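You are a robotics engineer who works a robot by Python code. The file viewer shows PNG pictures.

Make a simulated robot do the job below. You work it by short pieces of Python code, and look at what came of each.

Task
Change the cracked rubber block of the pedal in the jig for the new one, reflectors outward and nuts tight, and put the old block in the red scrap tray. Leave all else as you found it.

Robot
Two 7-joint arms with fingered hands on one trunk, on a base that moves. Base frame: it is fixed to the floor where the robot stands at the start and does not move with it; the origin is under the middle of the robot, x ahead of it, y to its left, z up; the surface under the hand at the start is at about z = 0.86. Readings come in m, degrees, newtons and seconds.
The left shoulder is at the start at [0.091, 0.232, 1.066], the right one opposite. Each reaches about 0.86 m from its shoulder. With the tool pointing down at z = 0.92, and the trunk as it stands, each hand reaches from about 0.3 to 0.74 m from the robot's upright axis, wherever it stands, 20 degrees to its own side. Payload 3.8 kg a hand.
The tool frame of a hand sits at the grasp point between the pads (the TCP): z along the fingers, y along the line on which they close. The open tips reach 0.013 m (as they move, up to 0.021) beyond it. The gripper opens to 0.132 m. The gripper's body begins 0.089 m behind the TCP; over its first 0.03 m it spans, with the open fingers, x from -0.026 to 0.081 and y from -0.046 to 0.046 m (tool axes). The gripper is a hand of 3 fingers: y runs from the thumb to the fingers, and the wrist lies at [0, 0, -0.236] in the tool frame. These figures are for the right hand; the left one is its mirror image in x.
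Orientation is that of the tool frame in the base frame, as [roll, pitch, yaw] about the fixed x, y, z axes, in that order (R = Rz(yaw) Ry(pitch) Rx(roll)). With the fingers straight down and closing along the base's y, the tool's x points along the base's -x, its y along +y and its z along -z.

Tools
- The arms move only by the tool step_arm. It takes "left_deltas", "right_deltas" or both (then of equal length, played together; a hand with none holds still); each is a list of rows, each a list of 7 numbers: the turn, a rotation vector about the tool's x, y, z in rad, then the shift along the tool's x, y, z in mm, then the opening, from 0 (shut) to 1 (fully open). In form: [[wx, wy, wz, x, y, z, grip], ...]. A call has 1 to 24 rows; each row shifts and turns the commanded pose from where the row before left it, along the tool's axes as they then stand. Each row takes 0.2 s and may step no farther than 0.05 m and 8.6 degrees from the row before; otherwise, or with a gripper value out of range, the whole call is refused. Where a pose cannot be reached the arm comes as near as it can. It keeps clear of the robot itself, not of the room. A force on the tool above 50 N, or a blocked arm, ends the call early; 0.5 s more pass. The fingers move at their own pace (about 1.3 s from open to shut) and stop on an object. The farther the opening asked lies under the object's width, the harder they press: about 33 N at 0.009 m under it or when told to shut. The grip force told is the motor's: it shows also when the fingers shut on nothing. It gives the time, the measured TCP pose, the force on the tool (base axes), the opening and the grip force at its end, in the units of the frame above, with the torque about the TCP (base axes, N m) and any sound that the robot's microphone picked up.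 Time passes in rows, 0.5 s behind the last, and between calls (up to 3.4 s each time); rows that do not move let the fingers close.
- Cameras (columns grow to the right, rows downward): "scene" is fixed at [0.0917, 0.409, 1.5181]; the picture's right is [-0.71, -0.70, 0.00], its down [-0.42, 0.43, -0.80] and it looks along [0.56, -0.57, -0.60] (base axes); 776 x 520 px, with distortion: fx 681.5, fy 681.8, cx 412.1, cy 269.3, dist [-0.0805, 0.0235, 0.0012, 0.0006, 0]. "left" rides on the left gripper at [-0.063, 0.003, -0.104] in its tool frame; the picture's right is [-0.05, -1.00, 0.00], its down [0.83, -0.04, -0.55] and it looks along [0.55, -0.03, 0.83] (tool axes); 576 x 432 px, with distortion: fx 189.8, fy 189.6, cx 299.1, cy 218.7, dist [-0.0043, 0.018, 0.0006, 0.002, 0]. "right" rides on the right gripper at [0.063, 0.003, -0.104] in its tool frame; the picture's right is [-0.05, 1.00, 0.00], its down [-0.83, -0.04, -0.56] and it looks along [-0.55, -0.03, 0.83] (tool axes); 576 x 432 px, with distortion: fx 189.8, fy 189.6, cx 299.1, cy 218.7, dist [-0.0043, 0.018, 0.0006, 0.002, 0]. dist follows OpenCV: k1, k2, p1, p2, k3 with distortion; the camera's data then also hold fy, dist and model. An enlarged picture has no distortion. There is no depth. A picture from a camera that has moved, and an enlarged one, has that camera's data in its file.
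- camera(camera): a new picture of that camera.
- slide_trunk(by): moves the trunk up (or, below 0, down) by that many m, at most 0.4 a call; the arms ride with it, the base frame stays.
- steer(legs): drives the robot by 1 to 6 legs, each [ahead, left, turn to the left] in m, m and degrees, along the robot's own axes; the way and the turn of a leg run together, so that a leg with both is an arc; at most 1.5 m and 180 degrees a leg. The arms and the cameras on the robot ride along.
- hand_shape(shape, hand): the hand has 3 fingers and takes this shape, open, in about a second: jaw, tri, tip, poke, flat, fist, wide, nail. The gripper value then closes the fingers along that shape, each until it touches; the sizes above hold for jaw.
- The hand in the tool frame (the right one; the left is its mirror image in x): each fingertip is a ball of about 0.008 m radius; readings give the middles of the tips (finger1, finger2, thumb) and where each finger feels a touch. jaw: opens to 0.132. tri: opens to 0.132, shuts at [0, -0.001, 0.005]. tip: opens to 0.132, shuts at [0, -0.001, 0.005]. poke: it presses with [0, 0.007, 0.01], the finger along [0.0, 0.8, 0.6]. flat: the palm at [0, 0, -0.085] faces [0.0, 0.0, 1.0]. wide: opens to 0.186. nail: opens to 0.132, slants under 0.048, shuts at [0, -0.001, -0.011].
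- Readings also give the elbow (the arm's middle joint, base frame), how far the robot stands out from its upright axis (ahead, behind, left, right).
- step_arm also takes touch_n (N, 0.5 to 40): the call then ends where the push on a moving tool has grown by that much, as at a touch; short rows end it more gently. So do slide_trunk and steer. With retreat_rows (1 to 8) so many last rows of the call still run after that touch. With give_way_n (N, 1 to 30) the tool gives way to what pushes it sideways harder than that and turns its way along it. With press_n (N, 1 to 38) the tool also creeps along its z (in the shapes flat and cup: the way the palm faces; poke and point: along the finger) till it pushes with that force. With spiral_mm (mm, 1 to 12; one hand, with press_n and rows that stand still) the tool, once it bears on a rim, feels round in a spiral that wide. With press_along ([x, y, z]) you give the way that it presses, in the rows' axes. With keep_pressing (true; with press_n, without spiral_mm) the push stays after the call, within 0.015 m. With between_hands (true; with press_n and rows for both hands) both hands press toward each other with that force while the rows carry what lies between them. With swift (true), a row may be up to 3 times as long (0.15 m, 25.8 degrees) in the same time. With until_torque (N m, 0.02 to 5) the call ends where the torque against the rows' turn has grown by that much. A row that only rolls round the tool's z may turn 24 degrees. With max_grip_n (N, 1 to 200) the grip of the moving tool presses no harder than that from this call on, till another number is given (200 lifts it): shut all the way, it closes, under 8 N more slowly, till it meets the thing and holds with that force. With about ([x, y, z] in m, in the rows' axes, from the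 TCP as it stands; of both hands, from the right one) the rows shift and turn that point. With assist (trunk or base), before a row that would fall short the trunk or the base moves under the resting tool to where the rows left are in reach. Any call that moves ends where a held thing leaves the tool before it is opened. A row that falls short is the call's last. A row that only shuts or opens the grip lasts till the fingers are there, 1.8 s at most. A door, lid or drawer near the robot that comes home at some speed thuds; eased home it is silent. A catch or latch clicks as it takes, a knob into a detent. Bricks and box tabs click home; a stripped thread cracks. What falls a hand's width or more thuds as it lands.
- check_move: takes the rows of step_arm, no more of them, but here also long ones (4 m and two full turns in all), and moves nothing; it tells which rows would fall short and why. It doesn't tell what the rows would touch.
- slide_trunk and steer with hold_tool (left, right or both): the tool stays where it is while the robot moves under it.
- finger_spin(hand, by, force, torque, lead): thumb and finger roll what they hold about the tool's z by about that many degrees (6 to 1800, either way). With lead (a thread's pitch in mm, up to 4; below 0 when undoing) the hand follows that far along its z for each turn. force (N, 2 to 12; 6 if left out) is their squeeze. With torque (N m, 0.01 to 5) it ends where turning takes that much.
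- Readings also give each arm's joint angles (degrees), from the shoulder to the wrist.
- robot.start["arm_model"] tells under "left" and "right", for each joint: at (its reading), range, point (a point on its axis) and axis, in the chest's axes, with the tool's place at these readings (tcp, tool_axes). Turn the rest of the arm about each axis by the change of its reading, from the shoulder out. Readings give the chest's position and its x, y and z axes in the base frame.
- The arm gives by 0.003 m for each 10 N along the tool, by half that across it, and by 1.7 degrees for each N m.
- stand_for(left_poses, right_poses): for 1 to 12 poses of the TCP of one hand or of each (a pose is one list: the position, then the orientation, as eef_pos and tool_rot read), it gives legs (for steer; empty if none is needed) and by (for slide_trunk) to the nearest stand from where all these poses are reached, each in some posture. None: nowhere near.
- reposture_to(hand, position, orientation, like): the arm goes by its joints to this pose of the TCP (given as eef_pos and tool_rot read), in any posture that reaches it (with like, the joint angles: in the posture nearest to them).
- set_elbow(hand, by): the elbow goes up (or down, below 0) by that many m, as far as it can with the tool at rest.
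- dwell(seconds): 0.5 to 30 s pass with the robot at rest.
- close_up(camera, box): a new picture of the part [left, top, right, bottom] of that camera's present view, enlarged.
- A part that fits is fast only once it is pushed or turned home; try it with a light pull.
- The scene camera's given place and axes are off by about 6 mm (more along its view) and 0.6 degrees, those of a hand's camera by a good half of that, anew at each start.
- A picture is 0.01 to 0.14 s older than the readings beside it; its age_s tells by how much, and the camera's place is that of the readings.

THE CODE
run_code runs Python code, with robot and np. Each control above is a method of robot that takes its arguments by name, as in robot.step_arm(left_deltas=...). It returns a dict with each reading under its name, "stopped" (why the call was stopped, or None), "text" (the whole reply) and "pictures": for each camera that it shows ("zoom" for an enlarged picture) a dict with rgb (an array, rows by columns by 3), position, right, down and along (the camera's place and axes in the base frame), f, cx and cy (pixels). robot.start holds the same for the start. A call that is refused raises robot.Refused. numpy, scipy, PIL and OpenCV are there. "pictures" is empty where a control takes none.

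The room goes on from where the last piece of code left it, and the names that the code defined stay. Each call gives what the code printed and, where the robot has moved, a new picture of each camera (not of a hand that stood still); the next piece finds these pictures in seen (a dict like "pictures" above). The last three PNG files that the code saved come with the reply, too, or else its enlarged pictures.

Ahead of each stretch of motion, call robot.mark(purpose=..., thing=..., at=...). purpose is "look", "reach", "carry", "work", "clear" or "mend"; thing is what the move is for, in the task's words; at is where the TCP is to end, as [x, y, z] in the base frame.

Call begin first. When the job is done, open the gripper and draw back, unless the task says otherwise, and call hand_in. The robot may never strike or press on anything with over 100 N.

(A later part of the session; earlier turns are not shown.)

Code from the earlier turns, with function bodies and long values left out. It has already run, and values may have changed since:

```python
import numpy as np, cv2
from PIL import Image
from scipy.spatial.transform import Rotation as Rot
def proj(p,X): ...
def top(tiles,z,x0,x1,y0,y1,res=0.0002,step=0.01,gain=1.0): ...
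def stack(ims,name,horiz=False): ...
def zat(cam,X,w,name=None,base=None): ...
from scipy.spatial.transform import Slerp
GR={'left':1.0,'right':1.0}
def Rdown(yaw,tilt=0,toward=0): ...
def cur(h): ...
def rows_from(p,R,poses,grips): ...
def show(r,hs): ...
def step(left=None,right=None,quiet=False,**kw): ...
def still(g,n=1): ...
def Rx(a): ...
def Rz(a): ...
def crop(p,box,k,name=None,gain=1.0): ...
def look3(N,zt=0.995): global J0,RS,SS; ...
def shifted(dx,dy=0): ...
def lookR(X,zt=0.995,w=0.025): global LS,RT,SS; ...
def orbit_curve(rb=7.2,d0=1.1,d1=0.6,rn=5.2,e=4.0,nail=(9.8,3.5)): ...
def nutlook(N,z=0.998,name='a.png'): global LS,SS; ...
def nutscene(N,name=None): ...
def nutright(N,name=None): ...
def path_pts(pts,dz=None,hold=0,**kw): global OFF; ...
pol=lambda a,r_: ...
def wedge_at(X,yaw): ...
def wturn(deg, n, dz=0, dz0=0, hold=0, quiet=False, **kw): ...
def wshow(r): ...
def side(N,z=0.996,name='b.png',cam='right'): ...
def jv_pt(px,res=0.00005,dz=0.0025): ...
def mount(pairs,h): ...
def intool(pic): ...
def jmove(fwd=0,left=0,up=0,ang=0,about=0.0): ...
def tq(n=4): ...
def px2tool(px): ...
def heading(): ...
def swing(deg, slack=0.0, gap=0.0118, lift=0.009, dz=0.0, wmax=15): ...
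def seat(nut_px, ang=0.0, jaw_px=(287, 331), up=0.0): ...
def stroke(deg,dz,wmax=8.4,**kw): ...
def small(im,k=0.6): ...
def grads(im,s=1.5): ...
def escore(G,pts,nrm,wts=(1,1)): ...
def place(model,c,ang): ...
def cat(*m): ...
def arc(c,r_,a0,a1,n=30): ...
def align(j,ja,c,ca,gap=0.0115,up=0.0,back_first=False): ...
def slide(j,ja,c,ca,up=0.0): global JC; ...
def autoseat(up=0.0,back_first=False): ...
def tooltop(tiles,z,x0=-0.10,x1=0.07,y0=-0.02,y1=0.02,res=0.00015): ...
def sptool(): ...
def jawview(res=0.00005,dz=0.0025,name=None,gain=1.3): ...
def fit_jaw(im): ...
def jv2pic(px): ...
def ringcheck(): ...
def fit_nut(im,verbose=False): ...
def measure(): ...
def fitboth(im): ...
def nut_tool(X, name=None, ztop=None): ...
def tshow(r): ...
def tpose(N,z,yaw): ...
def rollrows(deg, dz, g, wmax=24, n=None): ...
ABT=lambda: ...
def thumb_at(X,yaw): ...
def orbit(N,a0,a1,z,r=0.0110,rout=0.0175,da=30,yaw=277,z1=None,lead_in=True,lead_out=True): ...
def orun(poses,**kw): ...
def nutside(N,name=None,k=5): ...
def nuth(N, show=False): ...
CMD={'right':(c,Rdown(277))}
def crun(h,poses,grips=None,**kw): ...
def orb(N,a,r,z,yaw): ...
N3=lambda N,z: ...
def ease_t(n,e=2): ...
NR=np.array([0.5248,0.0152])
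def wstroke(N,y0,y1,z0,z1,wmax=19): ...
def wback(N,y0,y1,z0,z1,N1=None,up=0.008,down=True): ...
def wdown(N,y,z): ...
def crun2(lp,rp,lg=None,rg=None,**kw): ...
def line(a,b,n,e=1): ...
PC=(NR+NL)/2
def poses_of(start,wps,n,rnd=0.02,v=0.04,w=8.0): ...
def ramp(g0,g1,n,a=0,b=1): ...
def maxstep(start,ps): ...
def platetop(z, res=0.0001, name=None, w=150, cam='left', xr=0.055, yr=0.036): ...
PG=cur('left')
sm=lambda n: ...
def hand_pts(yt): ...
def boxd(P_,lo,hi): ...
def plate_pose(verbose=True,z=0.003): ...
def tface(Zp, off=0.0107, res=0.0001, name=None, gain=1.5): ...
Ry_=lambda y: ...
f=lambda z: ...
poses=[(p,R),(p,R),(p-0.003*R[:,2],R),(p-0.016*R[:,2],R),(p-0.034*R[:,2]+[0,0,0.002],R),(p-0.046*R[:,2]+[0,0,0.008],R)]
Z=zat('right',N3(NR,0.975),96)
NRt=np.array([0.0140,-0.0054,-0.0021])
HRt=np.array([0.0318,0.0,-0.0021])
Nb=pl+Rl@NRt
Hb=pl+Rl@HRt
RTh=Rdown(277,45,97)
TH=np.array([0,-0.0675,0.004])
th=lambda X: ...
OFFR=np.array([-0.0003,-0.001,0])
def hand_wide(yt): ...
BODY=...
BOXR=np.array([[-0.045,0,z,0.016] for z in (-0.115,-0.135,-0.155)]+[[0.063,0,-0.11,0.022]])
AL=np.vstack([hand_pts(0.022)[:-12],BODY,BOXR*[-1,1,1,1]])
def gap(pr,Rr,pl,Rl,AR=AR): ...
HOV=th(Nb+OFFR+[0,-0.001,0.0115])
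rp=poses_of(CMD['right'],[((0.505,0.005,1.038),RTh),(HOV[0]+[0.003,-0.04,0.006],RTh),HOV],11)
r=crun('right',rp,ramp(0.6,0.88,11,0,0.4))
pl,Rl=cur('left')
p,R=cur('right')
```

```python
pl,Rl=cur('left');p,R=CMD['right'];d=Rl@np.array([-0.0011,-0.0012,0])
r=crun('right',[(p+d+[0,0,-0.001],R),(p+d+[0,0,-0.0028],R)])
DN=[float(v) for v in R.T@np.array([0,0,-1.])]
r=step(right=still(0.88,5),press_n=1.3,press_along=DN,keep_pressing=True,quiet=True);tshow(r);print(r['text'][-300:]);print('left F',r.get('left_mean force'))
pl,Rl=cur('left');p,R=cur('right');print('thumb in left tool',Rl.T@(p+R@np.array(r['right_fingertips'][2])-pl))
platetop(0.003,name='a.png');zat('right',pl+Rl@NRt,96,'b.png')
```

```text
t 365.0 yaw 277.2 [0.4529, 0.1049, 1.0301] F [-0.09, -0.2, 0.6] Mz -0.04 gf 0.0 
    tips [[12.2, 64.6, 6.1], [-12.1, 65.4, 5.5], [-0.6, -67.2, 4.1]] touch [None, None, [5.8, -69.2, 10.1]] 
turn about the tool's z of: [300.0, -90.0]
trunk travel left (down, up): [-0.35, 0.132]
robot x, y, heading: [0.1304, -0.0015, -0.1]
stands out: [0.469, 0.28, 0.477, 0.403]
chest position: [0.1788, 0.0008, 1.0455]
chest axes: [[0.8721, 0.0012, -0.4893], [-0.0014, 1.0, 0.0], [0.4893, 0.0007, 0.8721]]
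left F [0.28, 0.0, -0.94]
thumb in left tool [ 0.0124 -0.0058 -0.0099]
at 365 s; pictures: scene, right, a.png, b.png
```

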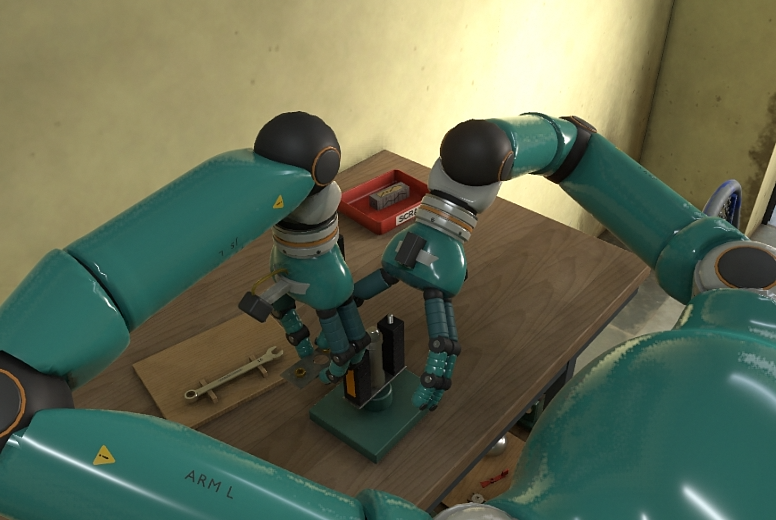

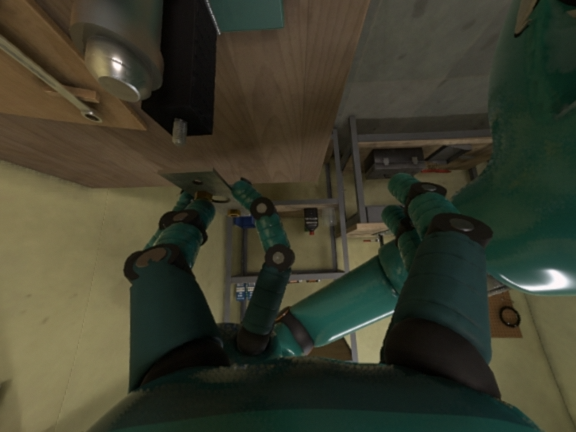

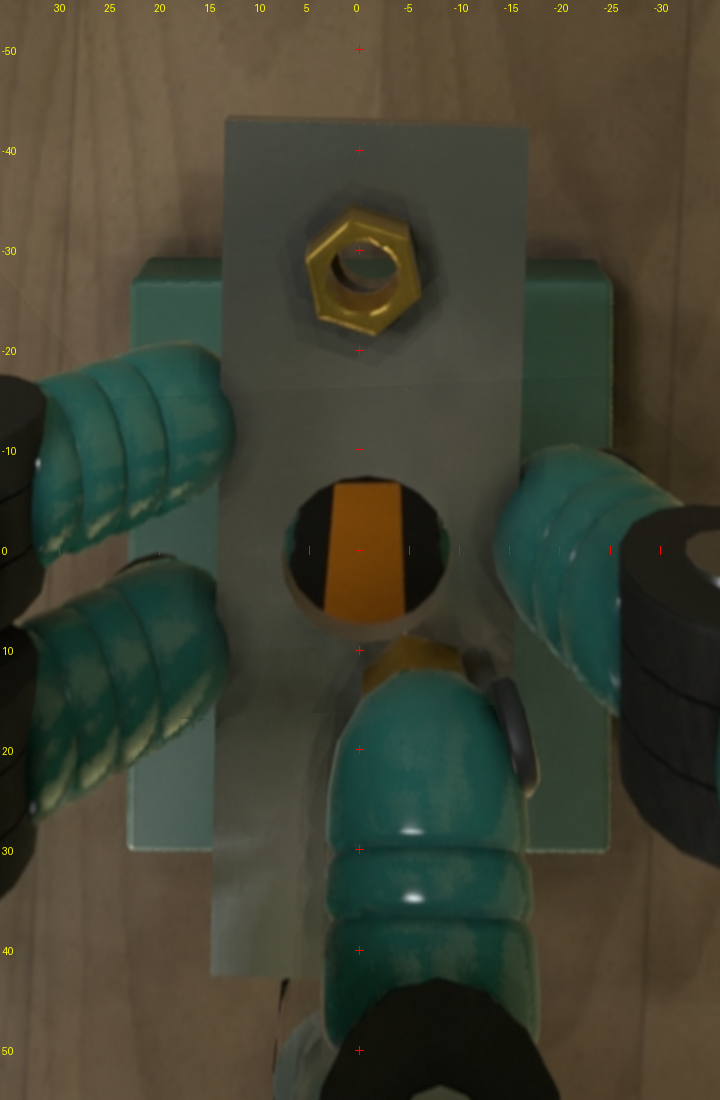

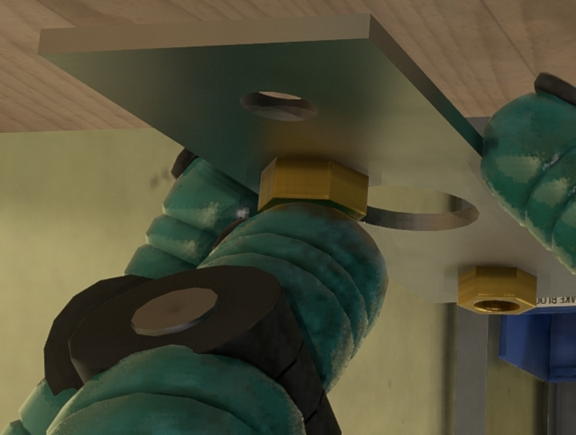

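```python
def rmove(h,d,ws,**kw):
    R=cur(h)[1];v=R.T@np.array(d)*1e3;ws=np.array(ws,float);ws/=ws.sum()
    return step(**{h:[[0,0,0,*[float(x) for x in v*w],GR[h]] for w in ws]},quiet=True,**kw)
pl,Rl=cur('left');dv=Rl@np.array([0.0178,0.0054,0]);dv[2]=0
r=rmove('right',dv*0.6,[0.5,1,1,1,0.7]);tshow(r)
pl,Rl=cur('left');p,R=cur('right');print('thumb in left tool',Rl.T@(p+R@np.array(r['right_fingertips'][2])-pl))
platetop(0.003,name='a.png');zat('right',pl+Rl@(NRt+[0.01,0.003,0]),96,'b.png')
```

```text
t 366.5 yaw 277.1 [0.451, 0.0926, 1.0307] F [-0.5, 1.0, 0.6] Mz -0.01 gf 0.1 
    tips [[12.2, 64.6, 6.1], [-12.1, 65.4, 5.5], [-0.5, -67.0, 2.1]] touch [None, None, [6.4, -66.7, 8.5]] 
thumb in left tool [ 0.026  -0.0023 -0.0118]
at 366 s; pictures: scene, right, a.png, b.png
```

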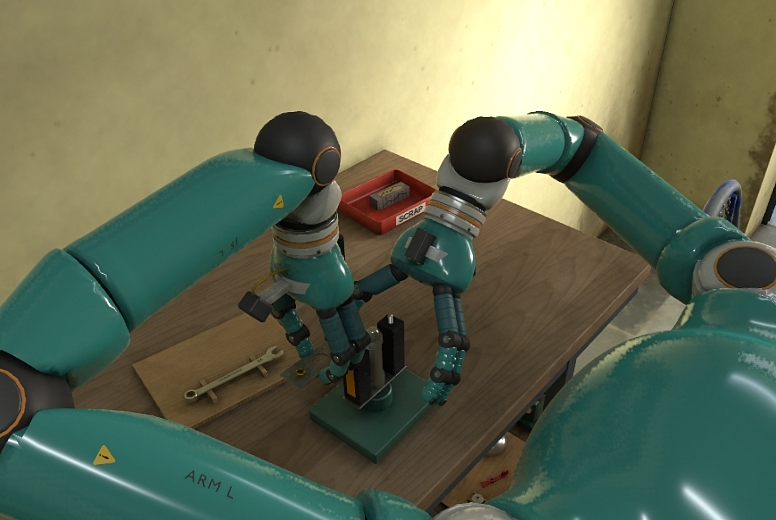

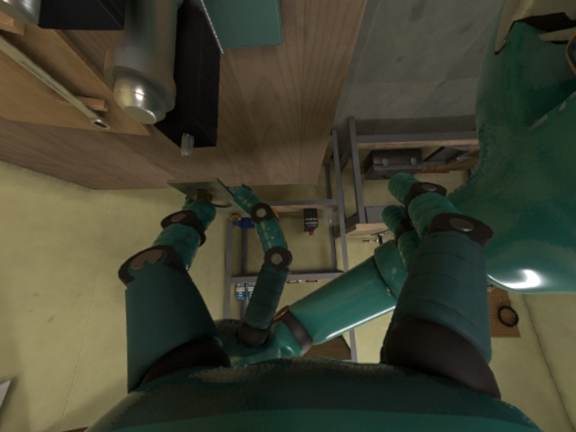

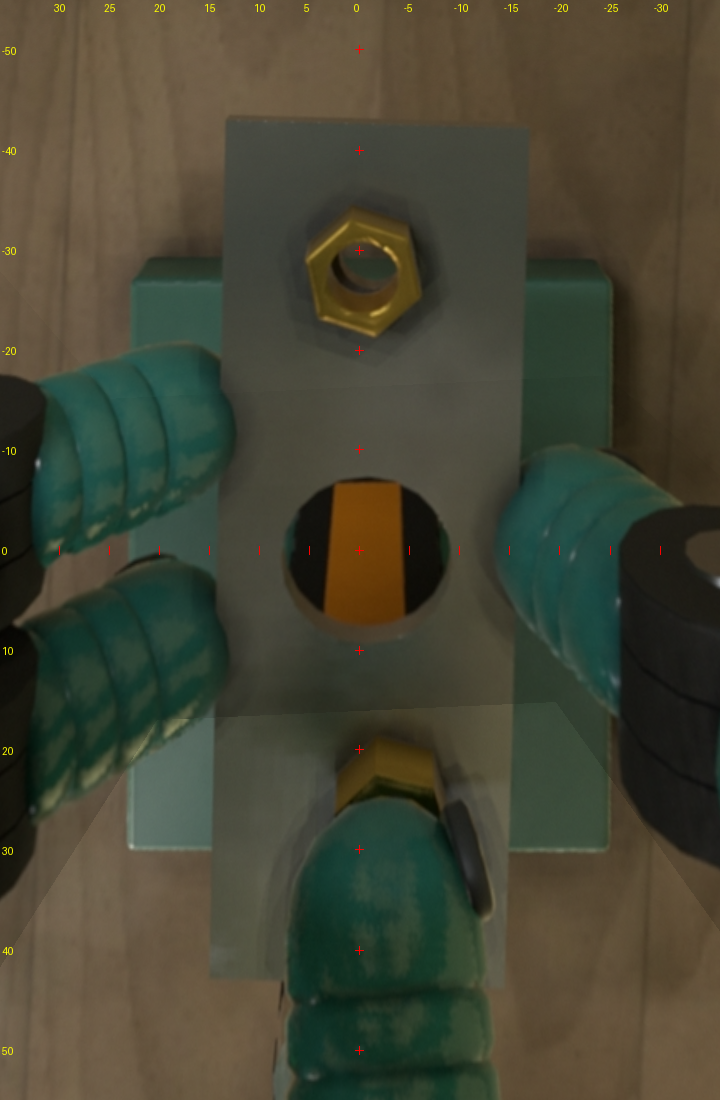

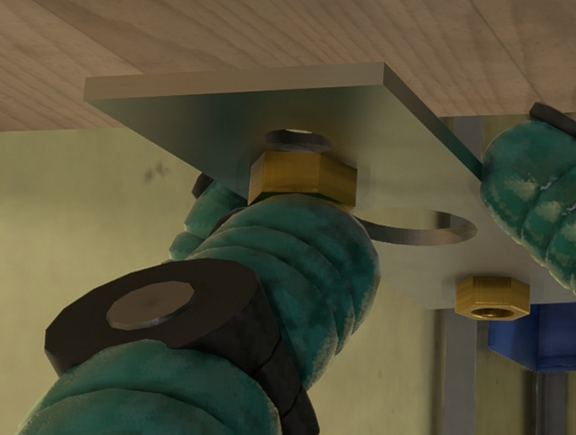

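```python
dv=Rl@np.array([0.0066,0.0029,0]);dv[2]=0
r=rmove('right',dv,[0.7,1,1,0.6]);tshow(r)
pl,Rl=cur('left');p,R=cur('right');print('thumb in left tool',Rl.T@(p+R@np.array(r['right_fingertips'][2])-pl))
platetop(0.003,name='a.png');zat('right',pl+Rl@HRt,96,'b.png')
```

```text
t 367.7 yaw 277.0 [0.4491, 0.0836, 1.029] F [0.7, 0.3, 0.2] Mz 0.04 gf 0.1 
    tips [[12.2, 64.6, 6.1], [-12.1, 65.4, 5.5], [0.1, -67.3, 3.9]] touch [None, None, [4.7, -71.2, 11.5]] 
thumb in left tool [ 0.034   0.0003 -0.0086]
at 368 s; pictures: scene, right, a.png, b.png
```

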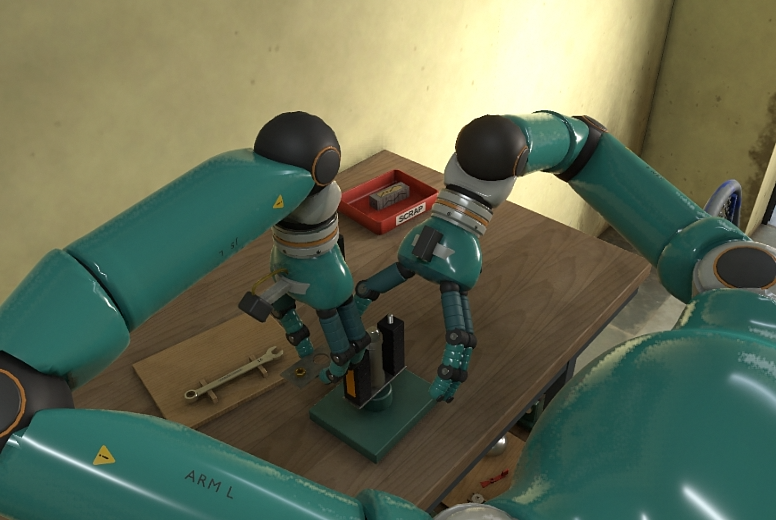

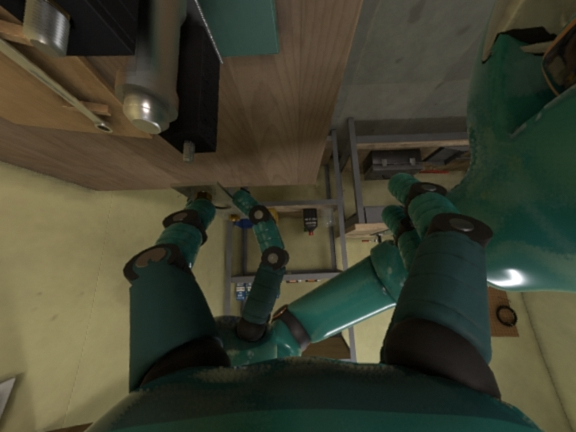

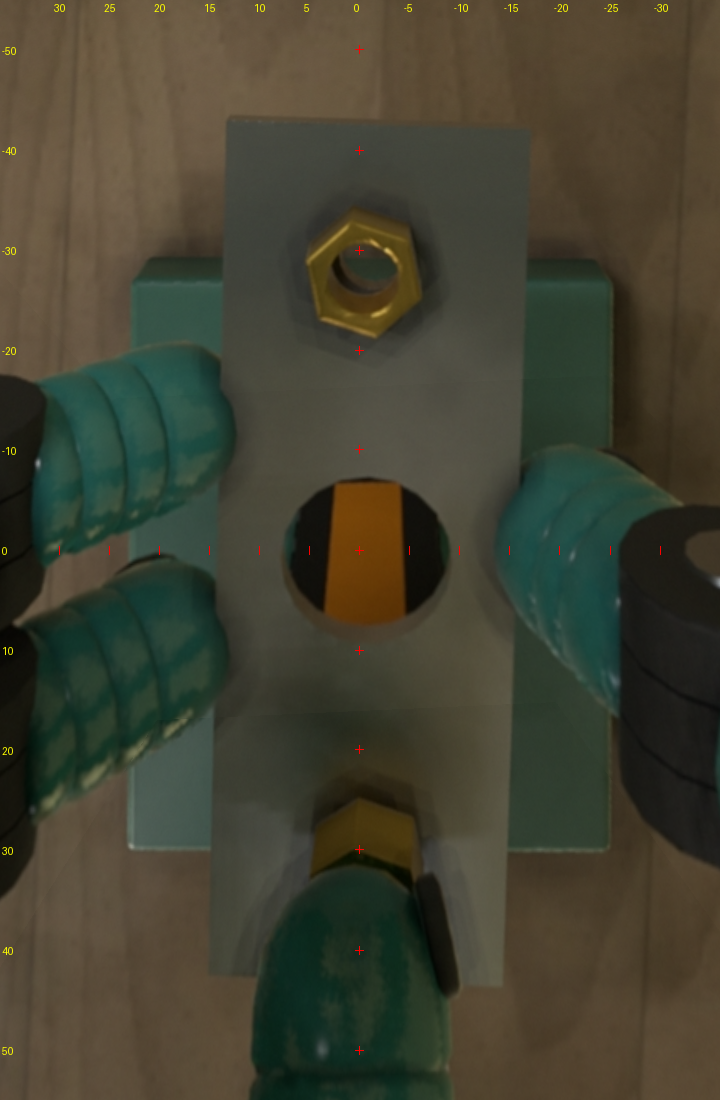

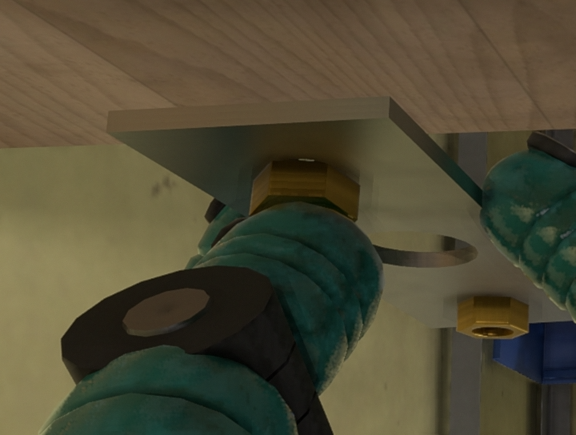

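```python
R=cur('right')[1];tv=lambda d:[0,0,0,*[float(x) for x in R.T@np.array(d)*1e3],0.88]
dv=Rl@np.array([0.0002,0.0008,0]);dv[2]=0
rows=[tv(dv),tv([0,0,0]),tv([0,0,0.0012]),tv([0,0,0.003]),tv([0,-0.004,0.003]),tv([0.001,-0.010,0.001])]
r=step(right=rows,quiet=True);tshow(r)
PP=plate_pose();platetop(0.003,name='a.png');pl,Rl=cur('left');zat('right',pl+Rl@HRt,96,'b.png');zat('left',pl+Rl@HRt,96,'c.png')
```

```text
t 369.4 yaw 277.0 [0.4491, 0.0707, 1.0376] F [-0.6, 0.4, 0.2] Mz 0.0 gf 0.1 
    tips [[12.2, 64.6, 6.1], [-12.1, 65.4, 5.5], [0.1, -67.3, 3.9]] touch [] 
plate top centre (tool mm) [ 0.87 -0.59  2.99] rot [ 0.85 -0.75  1.28] rms 0.09 ends [np.float64(-42.65), np.float64(44.83), np.float64(-43.73), np.float64(43.98)]
at 369 s; pictures: scene, right, a.png, b.png, c.png
```

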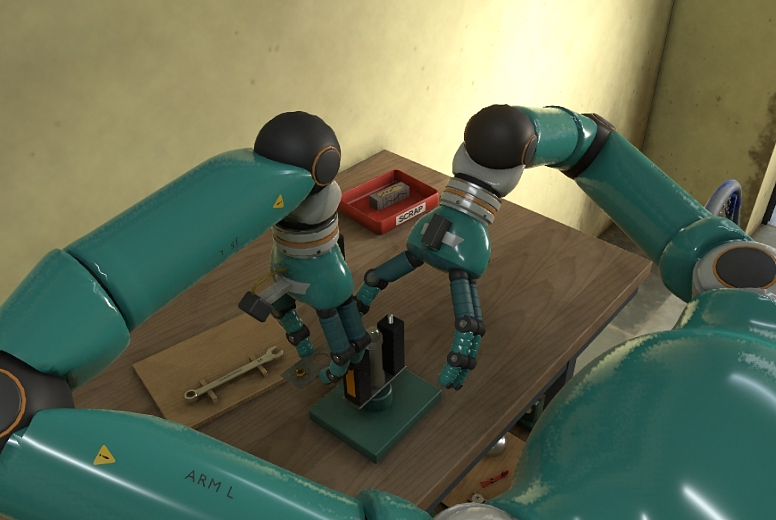

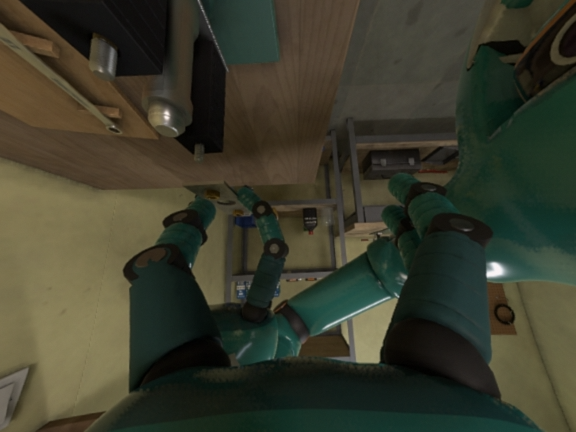

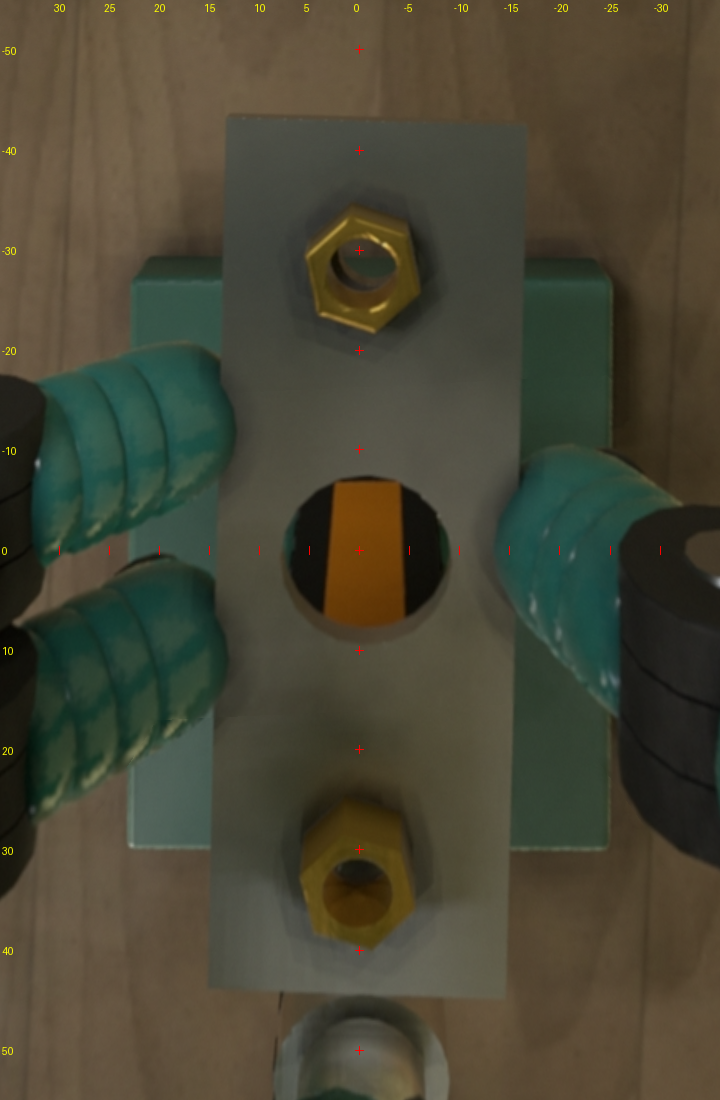

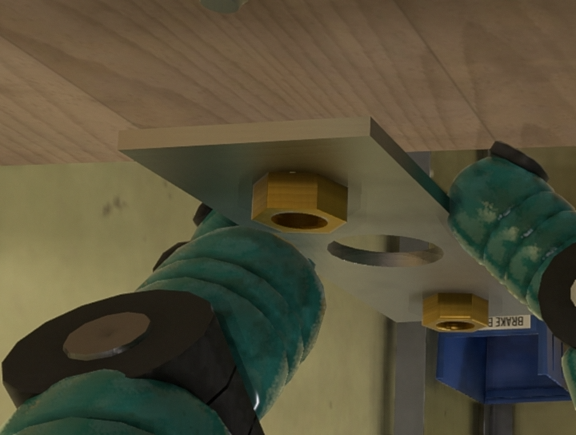

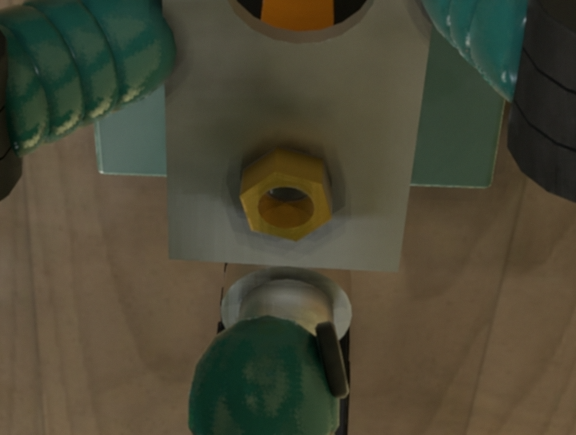

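```python
p,R=cur('right');d=np.array([0.4488,0.0850,1.0312])-p;print(d)
rows=[tv([d[0]*0.5,d[1]*0.45,-0.0005]),tv([d[0]*0.5,d[1]*0.40,-0.0015]),tv([0,d[1]*0.15,-0.0022]),tv([0,0,d[2]+0.0042])]
r=step(right=rows,quiet=True);tshow(r)
platetop(0.003,name='a.png');pl,Rl=cur('left');zat('right',pl+Rl@HRt,96,'b.png')
```

```text
[-0.0003  0.0143 -0.0064]
 t 370.7 yaw 277.1 [0.4473, 0.0854, 1.031] F [-0.2, -0.2, 0.1] Mz 0.02 gf 0.1 
    tips [[12.2, 64.6, 6.1], [-12.1, 65.4, 5.5], [0.1, -67.3, 3.9]] touch []
at 371 s; pictures: scene, right, a.png, b.png
```

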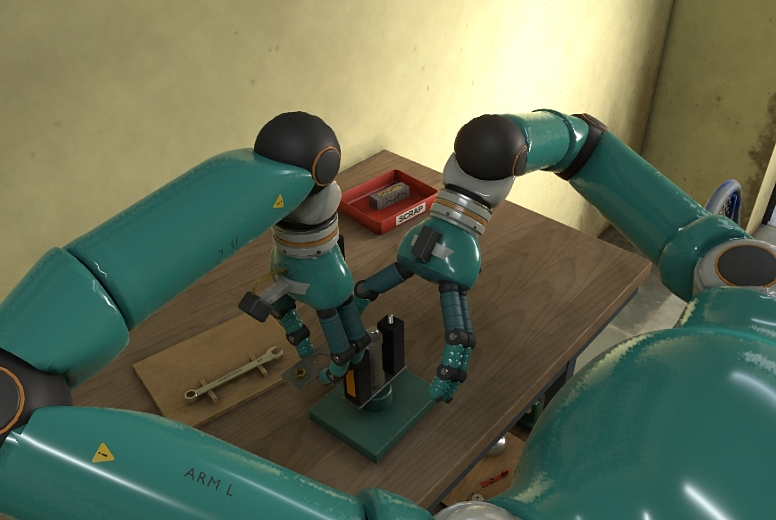

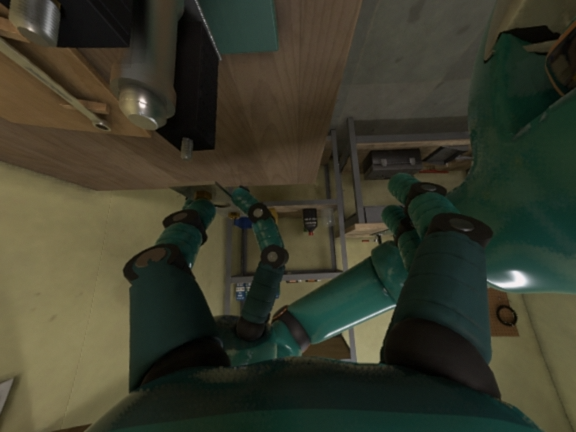

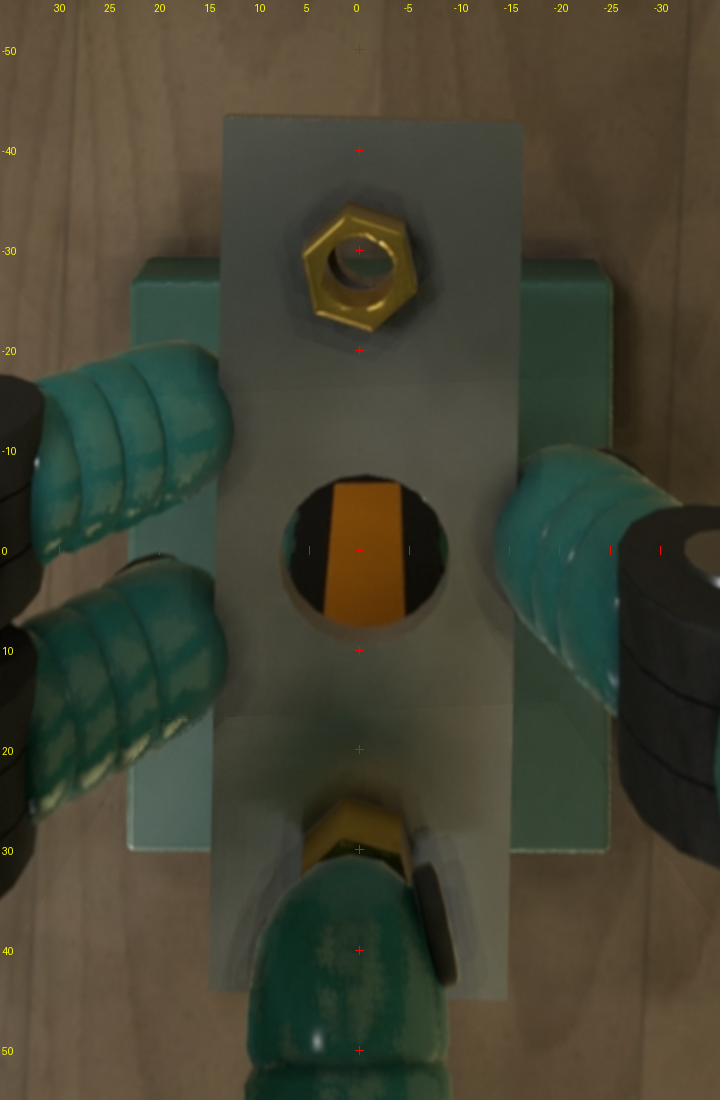

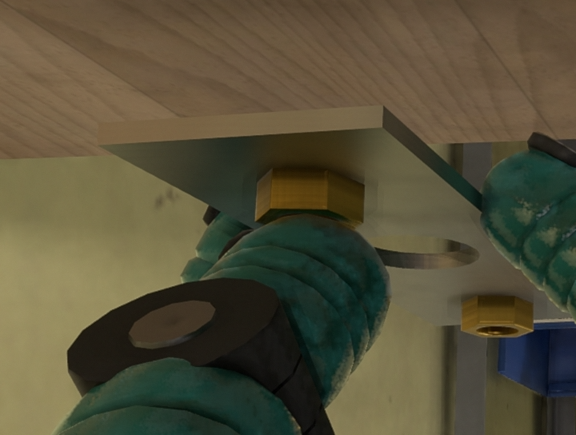

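```python
ux=Rl[:,0].copy();ux[2]=0
r=step(right=[tv([0,0,-0.0007]),tv(ux*0.0007),tv(ux*0.0007)],quiet=True);tshow(r)
platetop(0.003,name='a.png');pl,Rl=cur('left');zat('right',pl+Rl@HRt,96,'b.png')
```

```text
t 371.5 yaw 277.0 [0.4479, 0.0833, 1.0316] F [0.3, 0.3, 0.1] Mz 0.03 gf 0.0 
    tips [[12.2, 64.6, 6.1], [-12.1, 65.4, 5.5], [0.1, -67.3, 3.9]] touch []
at 371 s; pictures: scene, a.png, b.png
```

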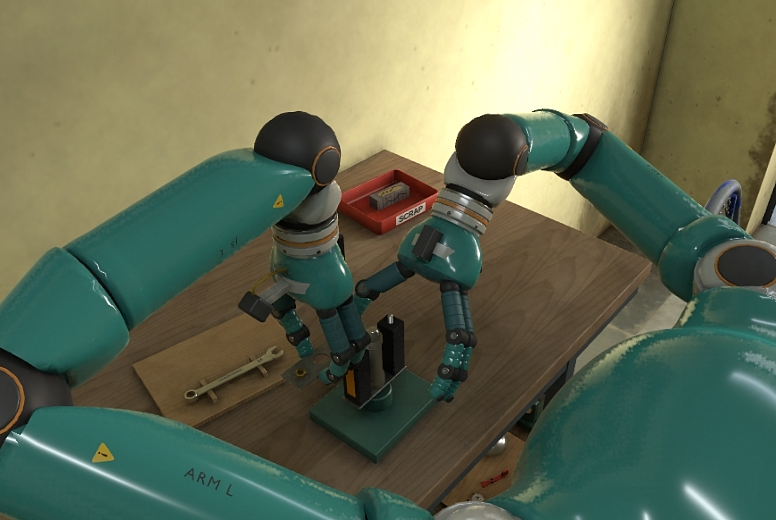

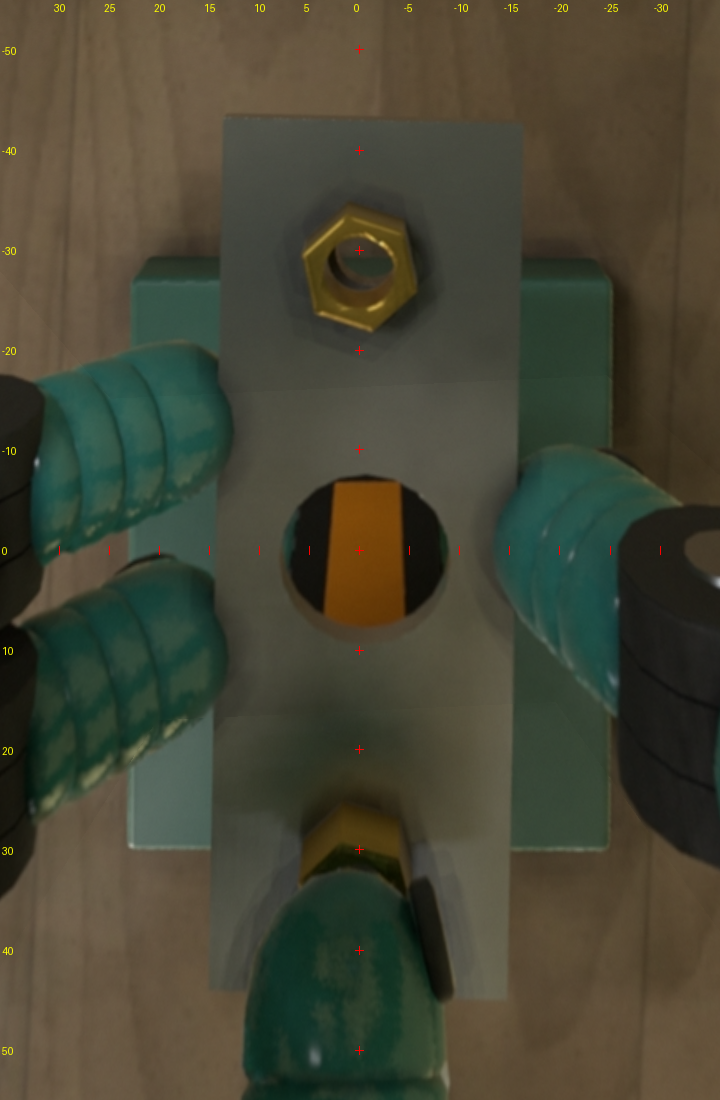

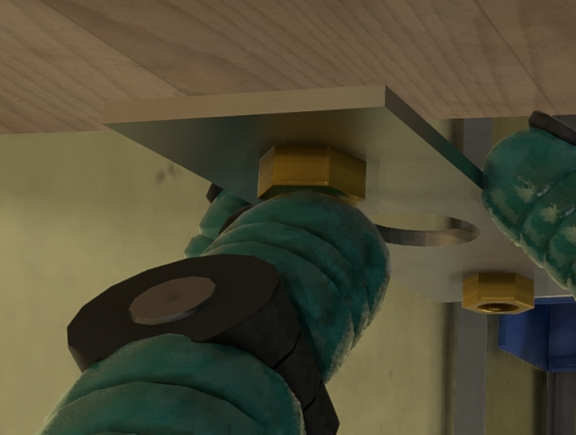

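```python
r=step(right=[tv(ux*0.0003+[0,0,-0.0005]),tv(ux*0.0006),tv(ux*0.0005)],quiet=True);tshow(r)
platetop(0.003,name='a.png')
```

```text
t 372.2 yaw 277.0 [0.4499, 0.0822, 1.0305] F [-0.2, 0.1, 0.0] Mz 0.0 gf 0.1 
    tips [[12.2, 64.6, 6.1], [-12.1, 65.4, 5.5], [0.1, -67.3, 3.9]] touch []
at 372 s; pictures: scene, a.png
```

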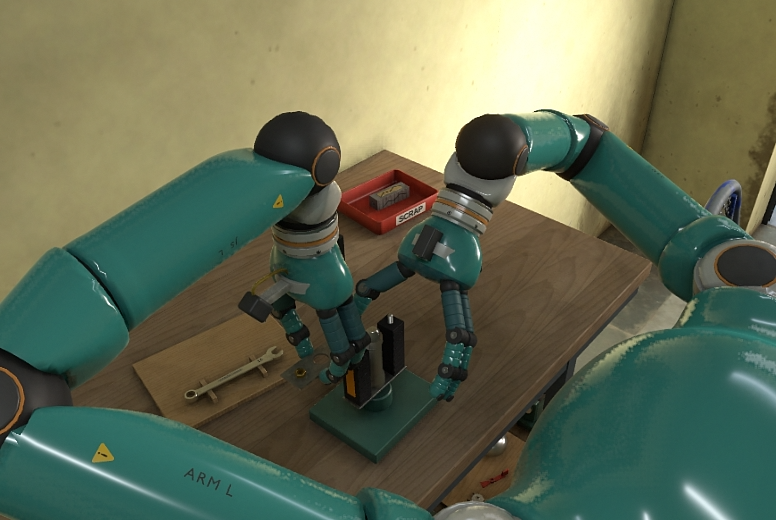

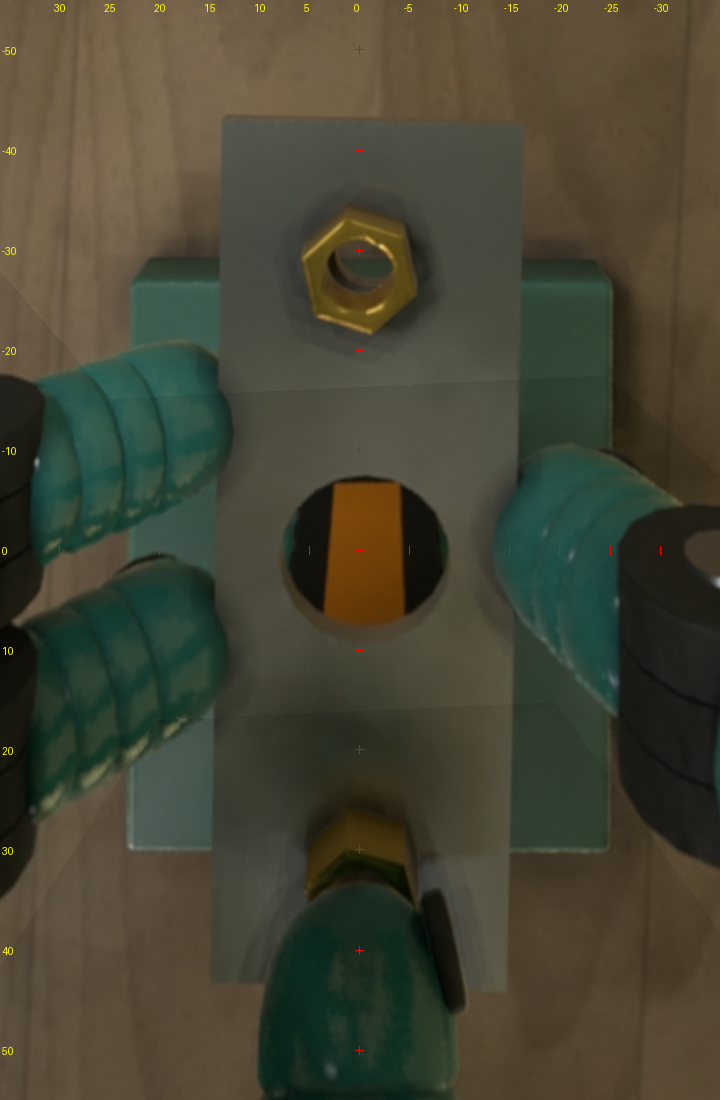

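```python
r=step(right=[tv(ux*0.0007+[0,0,0.0016]),tv(ux*0.002+[0,0,0.003]),tv(ux*0.008+[0,0,0.003]),tv(ux*0.012+[0.002,0,0.001])],quiet=True);tshow(r)
PP=plate_pose();im=platetop(0.003,res=0.00005)
a=im.crop((440,320,1000,800));b=im.crop((440,1520,1000,2060));stack([ImageEnhance.Brightness(i).enhance(1.5) for i in (a,b)] if 'ImageEnhance' in globals() else [Image.eval(i,lambda v:min(255,int(v*1.5))) for i in (a,b)],'a.png',True)
platetop(0.003,name='b.png')
```

```text
t 373.4 yaw 277.0 [0.4543, 0.0596, 1.0379] F [0.6, 1.1, 0.4] Mz 0.0 gf 0.1 
    tips [[12.2, 64.6, 6.1], [-12.1, 65.4, 5.5], [0.1, -67.3, 3.9]] touch [] 
plate top centre (tool mm) [ 0.79 -0.49  3.12] rot [ 0.91 -0.16  1.  ] rms 0.11 ends [np.float64(-42.81), np.float64(45.02), np.float64(-43.77), np.float64(44.27)]
at 373 s; pictures: scene, right, a.png, b.png
```

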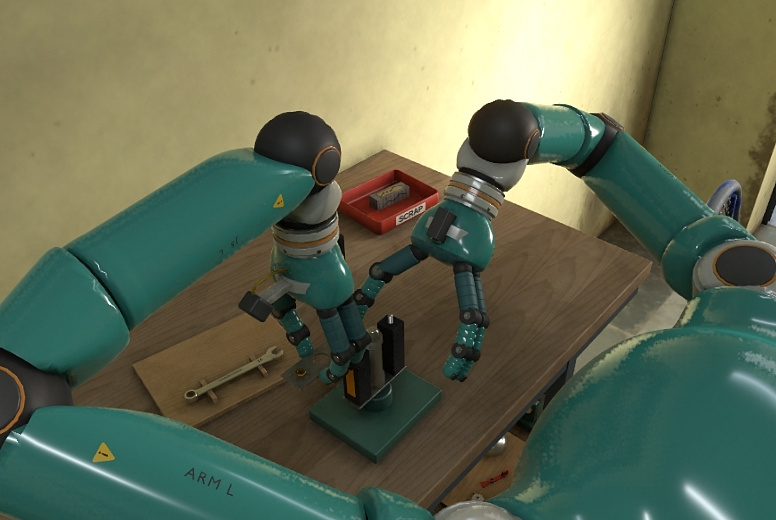

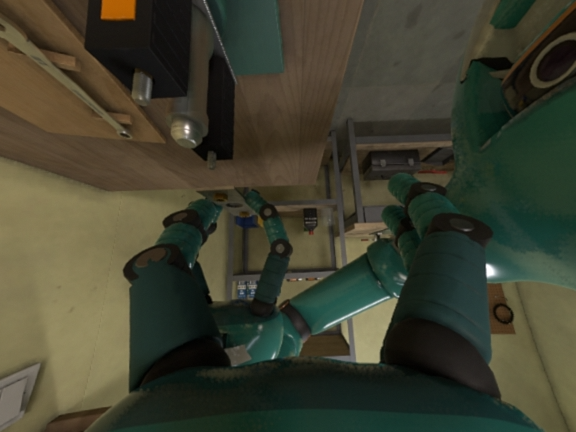

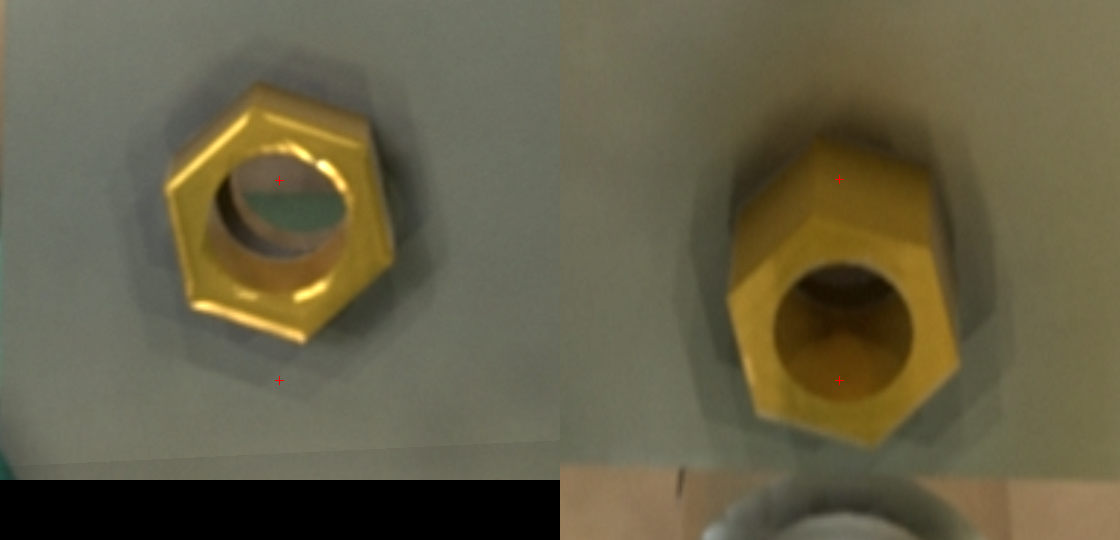

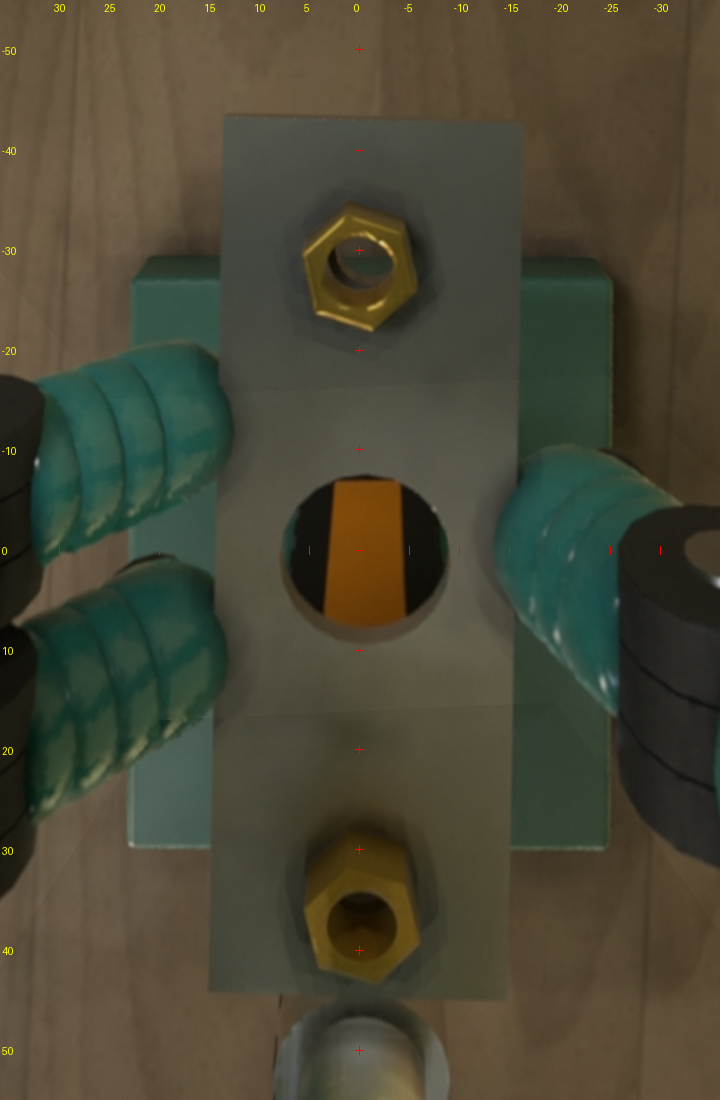

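```python
CMD['left']=cur('left');CMD['right']=cur('right');p,R=CMD['right'];pl,Rl=CMD['left']
SIDE=(np.array([0.529,-0.022,1.005]),RTh)
rp=poses_of(CMD['right'],[(p+[0.04,-0.045,0.0],RTh),SIDE],8)
RL1=PG[1]@Rx(-0.8)@Rz(-0.7);HOVL=(np.array([0.5219,0.0498,1.0095]),RL1)
print(Rot.from_matrix(Rl).as_euler('xyz',degrees=True),Rot.from_matrix(RL1).as_euler('xyz',degrees=True))
sl=Slerp([0,1],Rot.from_matrix([Rl,RL1]))
lp=[CMD['left']]*2+[(pl+(HOVL[0]-pl)*np.array([t,t,t**3]),sl(min(t,1)).as_matrix()) for t in sm(13)]
print([gap(*rp[min(i,7)],*lp[i])[0] for i in range(15)])
robot.mark(purpose='carry',thing='top plate of the pedal',at=[float(v) for v in PG[0]])
r=crun2(lp,rp);show(r,['left'])
def sideview(name,w=96):
    Z=zat('right',N3(NR,1.002),w);u,v=proj(Z,N3(NR,1.002)).astype(int);return crop(Z,(u-130,v-80,u+130,v+90),4,name,1.6)
PP=plate_pose();platetop(0.003,name='a.png');sideview('b.png');zat('scene',N3(PC,1.0),130,'c.png')
```

```text
[-179.8    0.2  -83. ] [179.4025   0.2073 -82.5   ]
[np.float64(0.0464), np.float64(0.0635), np.float64(0.0711), np.float64(0.0751), np.float64(0.0792), np.float64(0.0825), np.float64(0.0826), np.float64(0.0778), np.float64(0.0686), np.float64(0.0597), np.float64(0.0515), np.float64(0.0447), np.float64(0.0395), np.float64(0.0363), np.float64(0.0352)]
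t 376.8 left [0.5211, 0.0488, 1.0075] [179.6, 0.0, -82.6] F [0.1, -0.2, -0.8] M [0.03, -0.02, 0.04] w 0.0253 gf 9.3
{'left_touch': [[-0.0111, 0.0148, 0.0046], [0.0125, 0.016, 0.0053], [0.0001, -0.0141, 0.0043]], "left joints allow a turn about the tool's z of": [270.0, -90.0], "right joints allow a turn about the tool's z of": [320.0, -70.0]}
plate top centre (tool mm) [ 0.83 -0.47  3.03] rot [ 0.8  -0.34  1.01] rms 0.07 ends [np.float64(-43.25), np.float64(45.03), np.float64(-43.33), np.float64(44.25)]
at 377 s; pictures: scene, right, left, a.png, b.png, c.png
```

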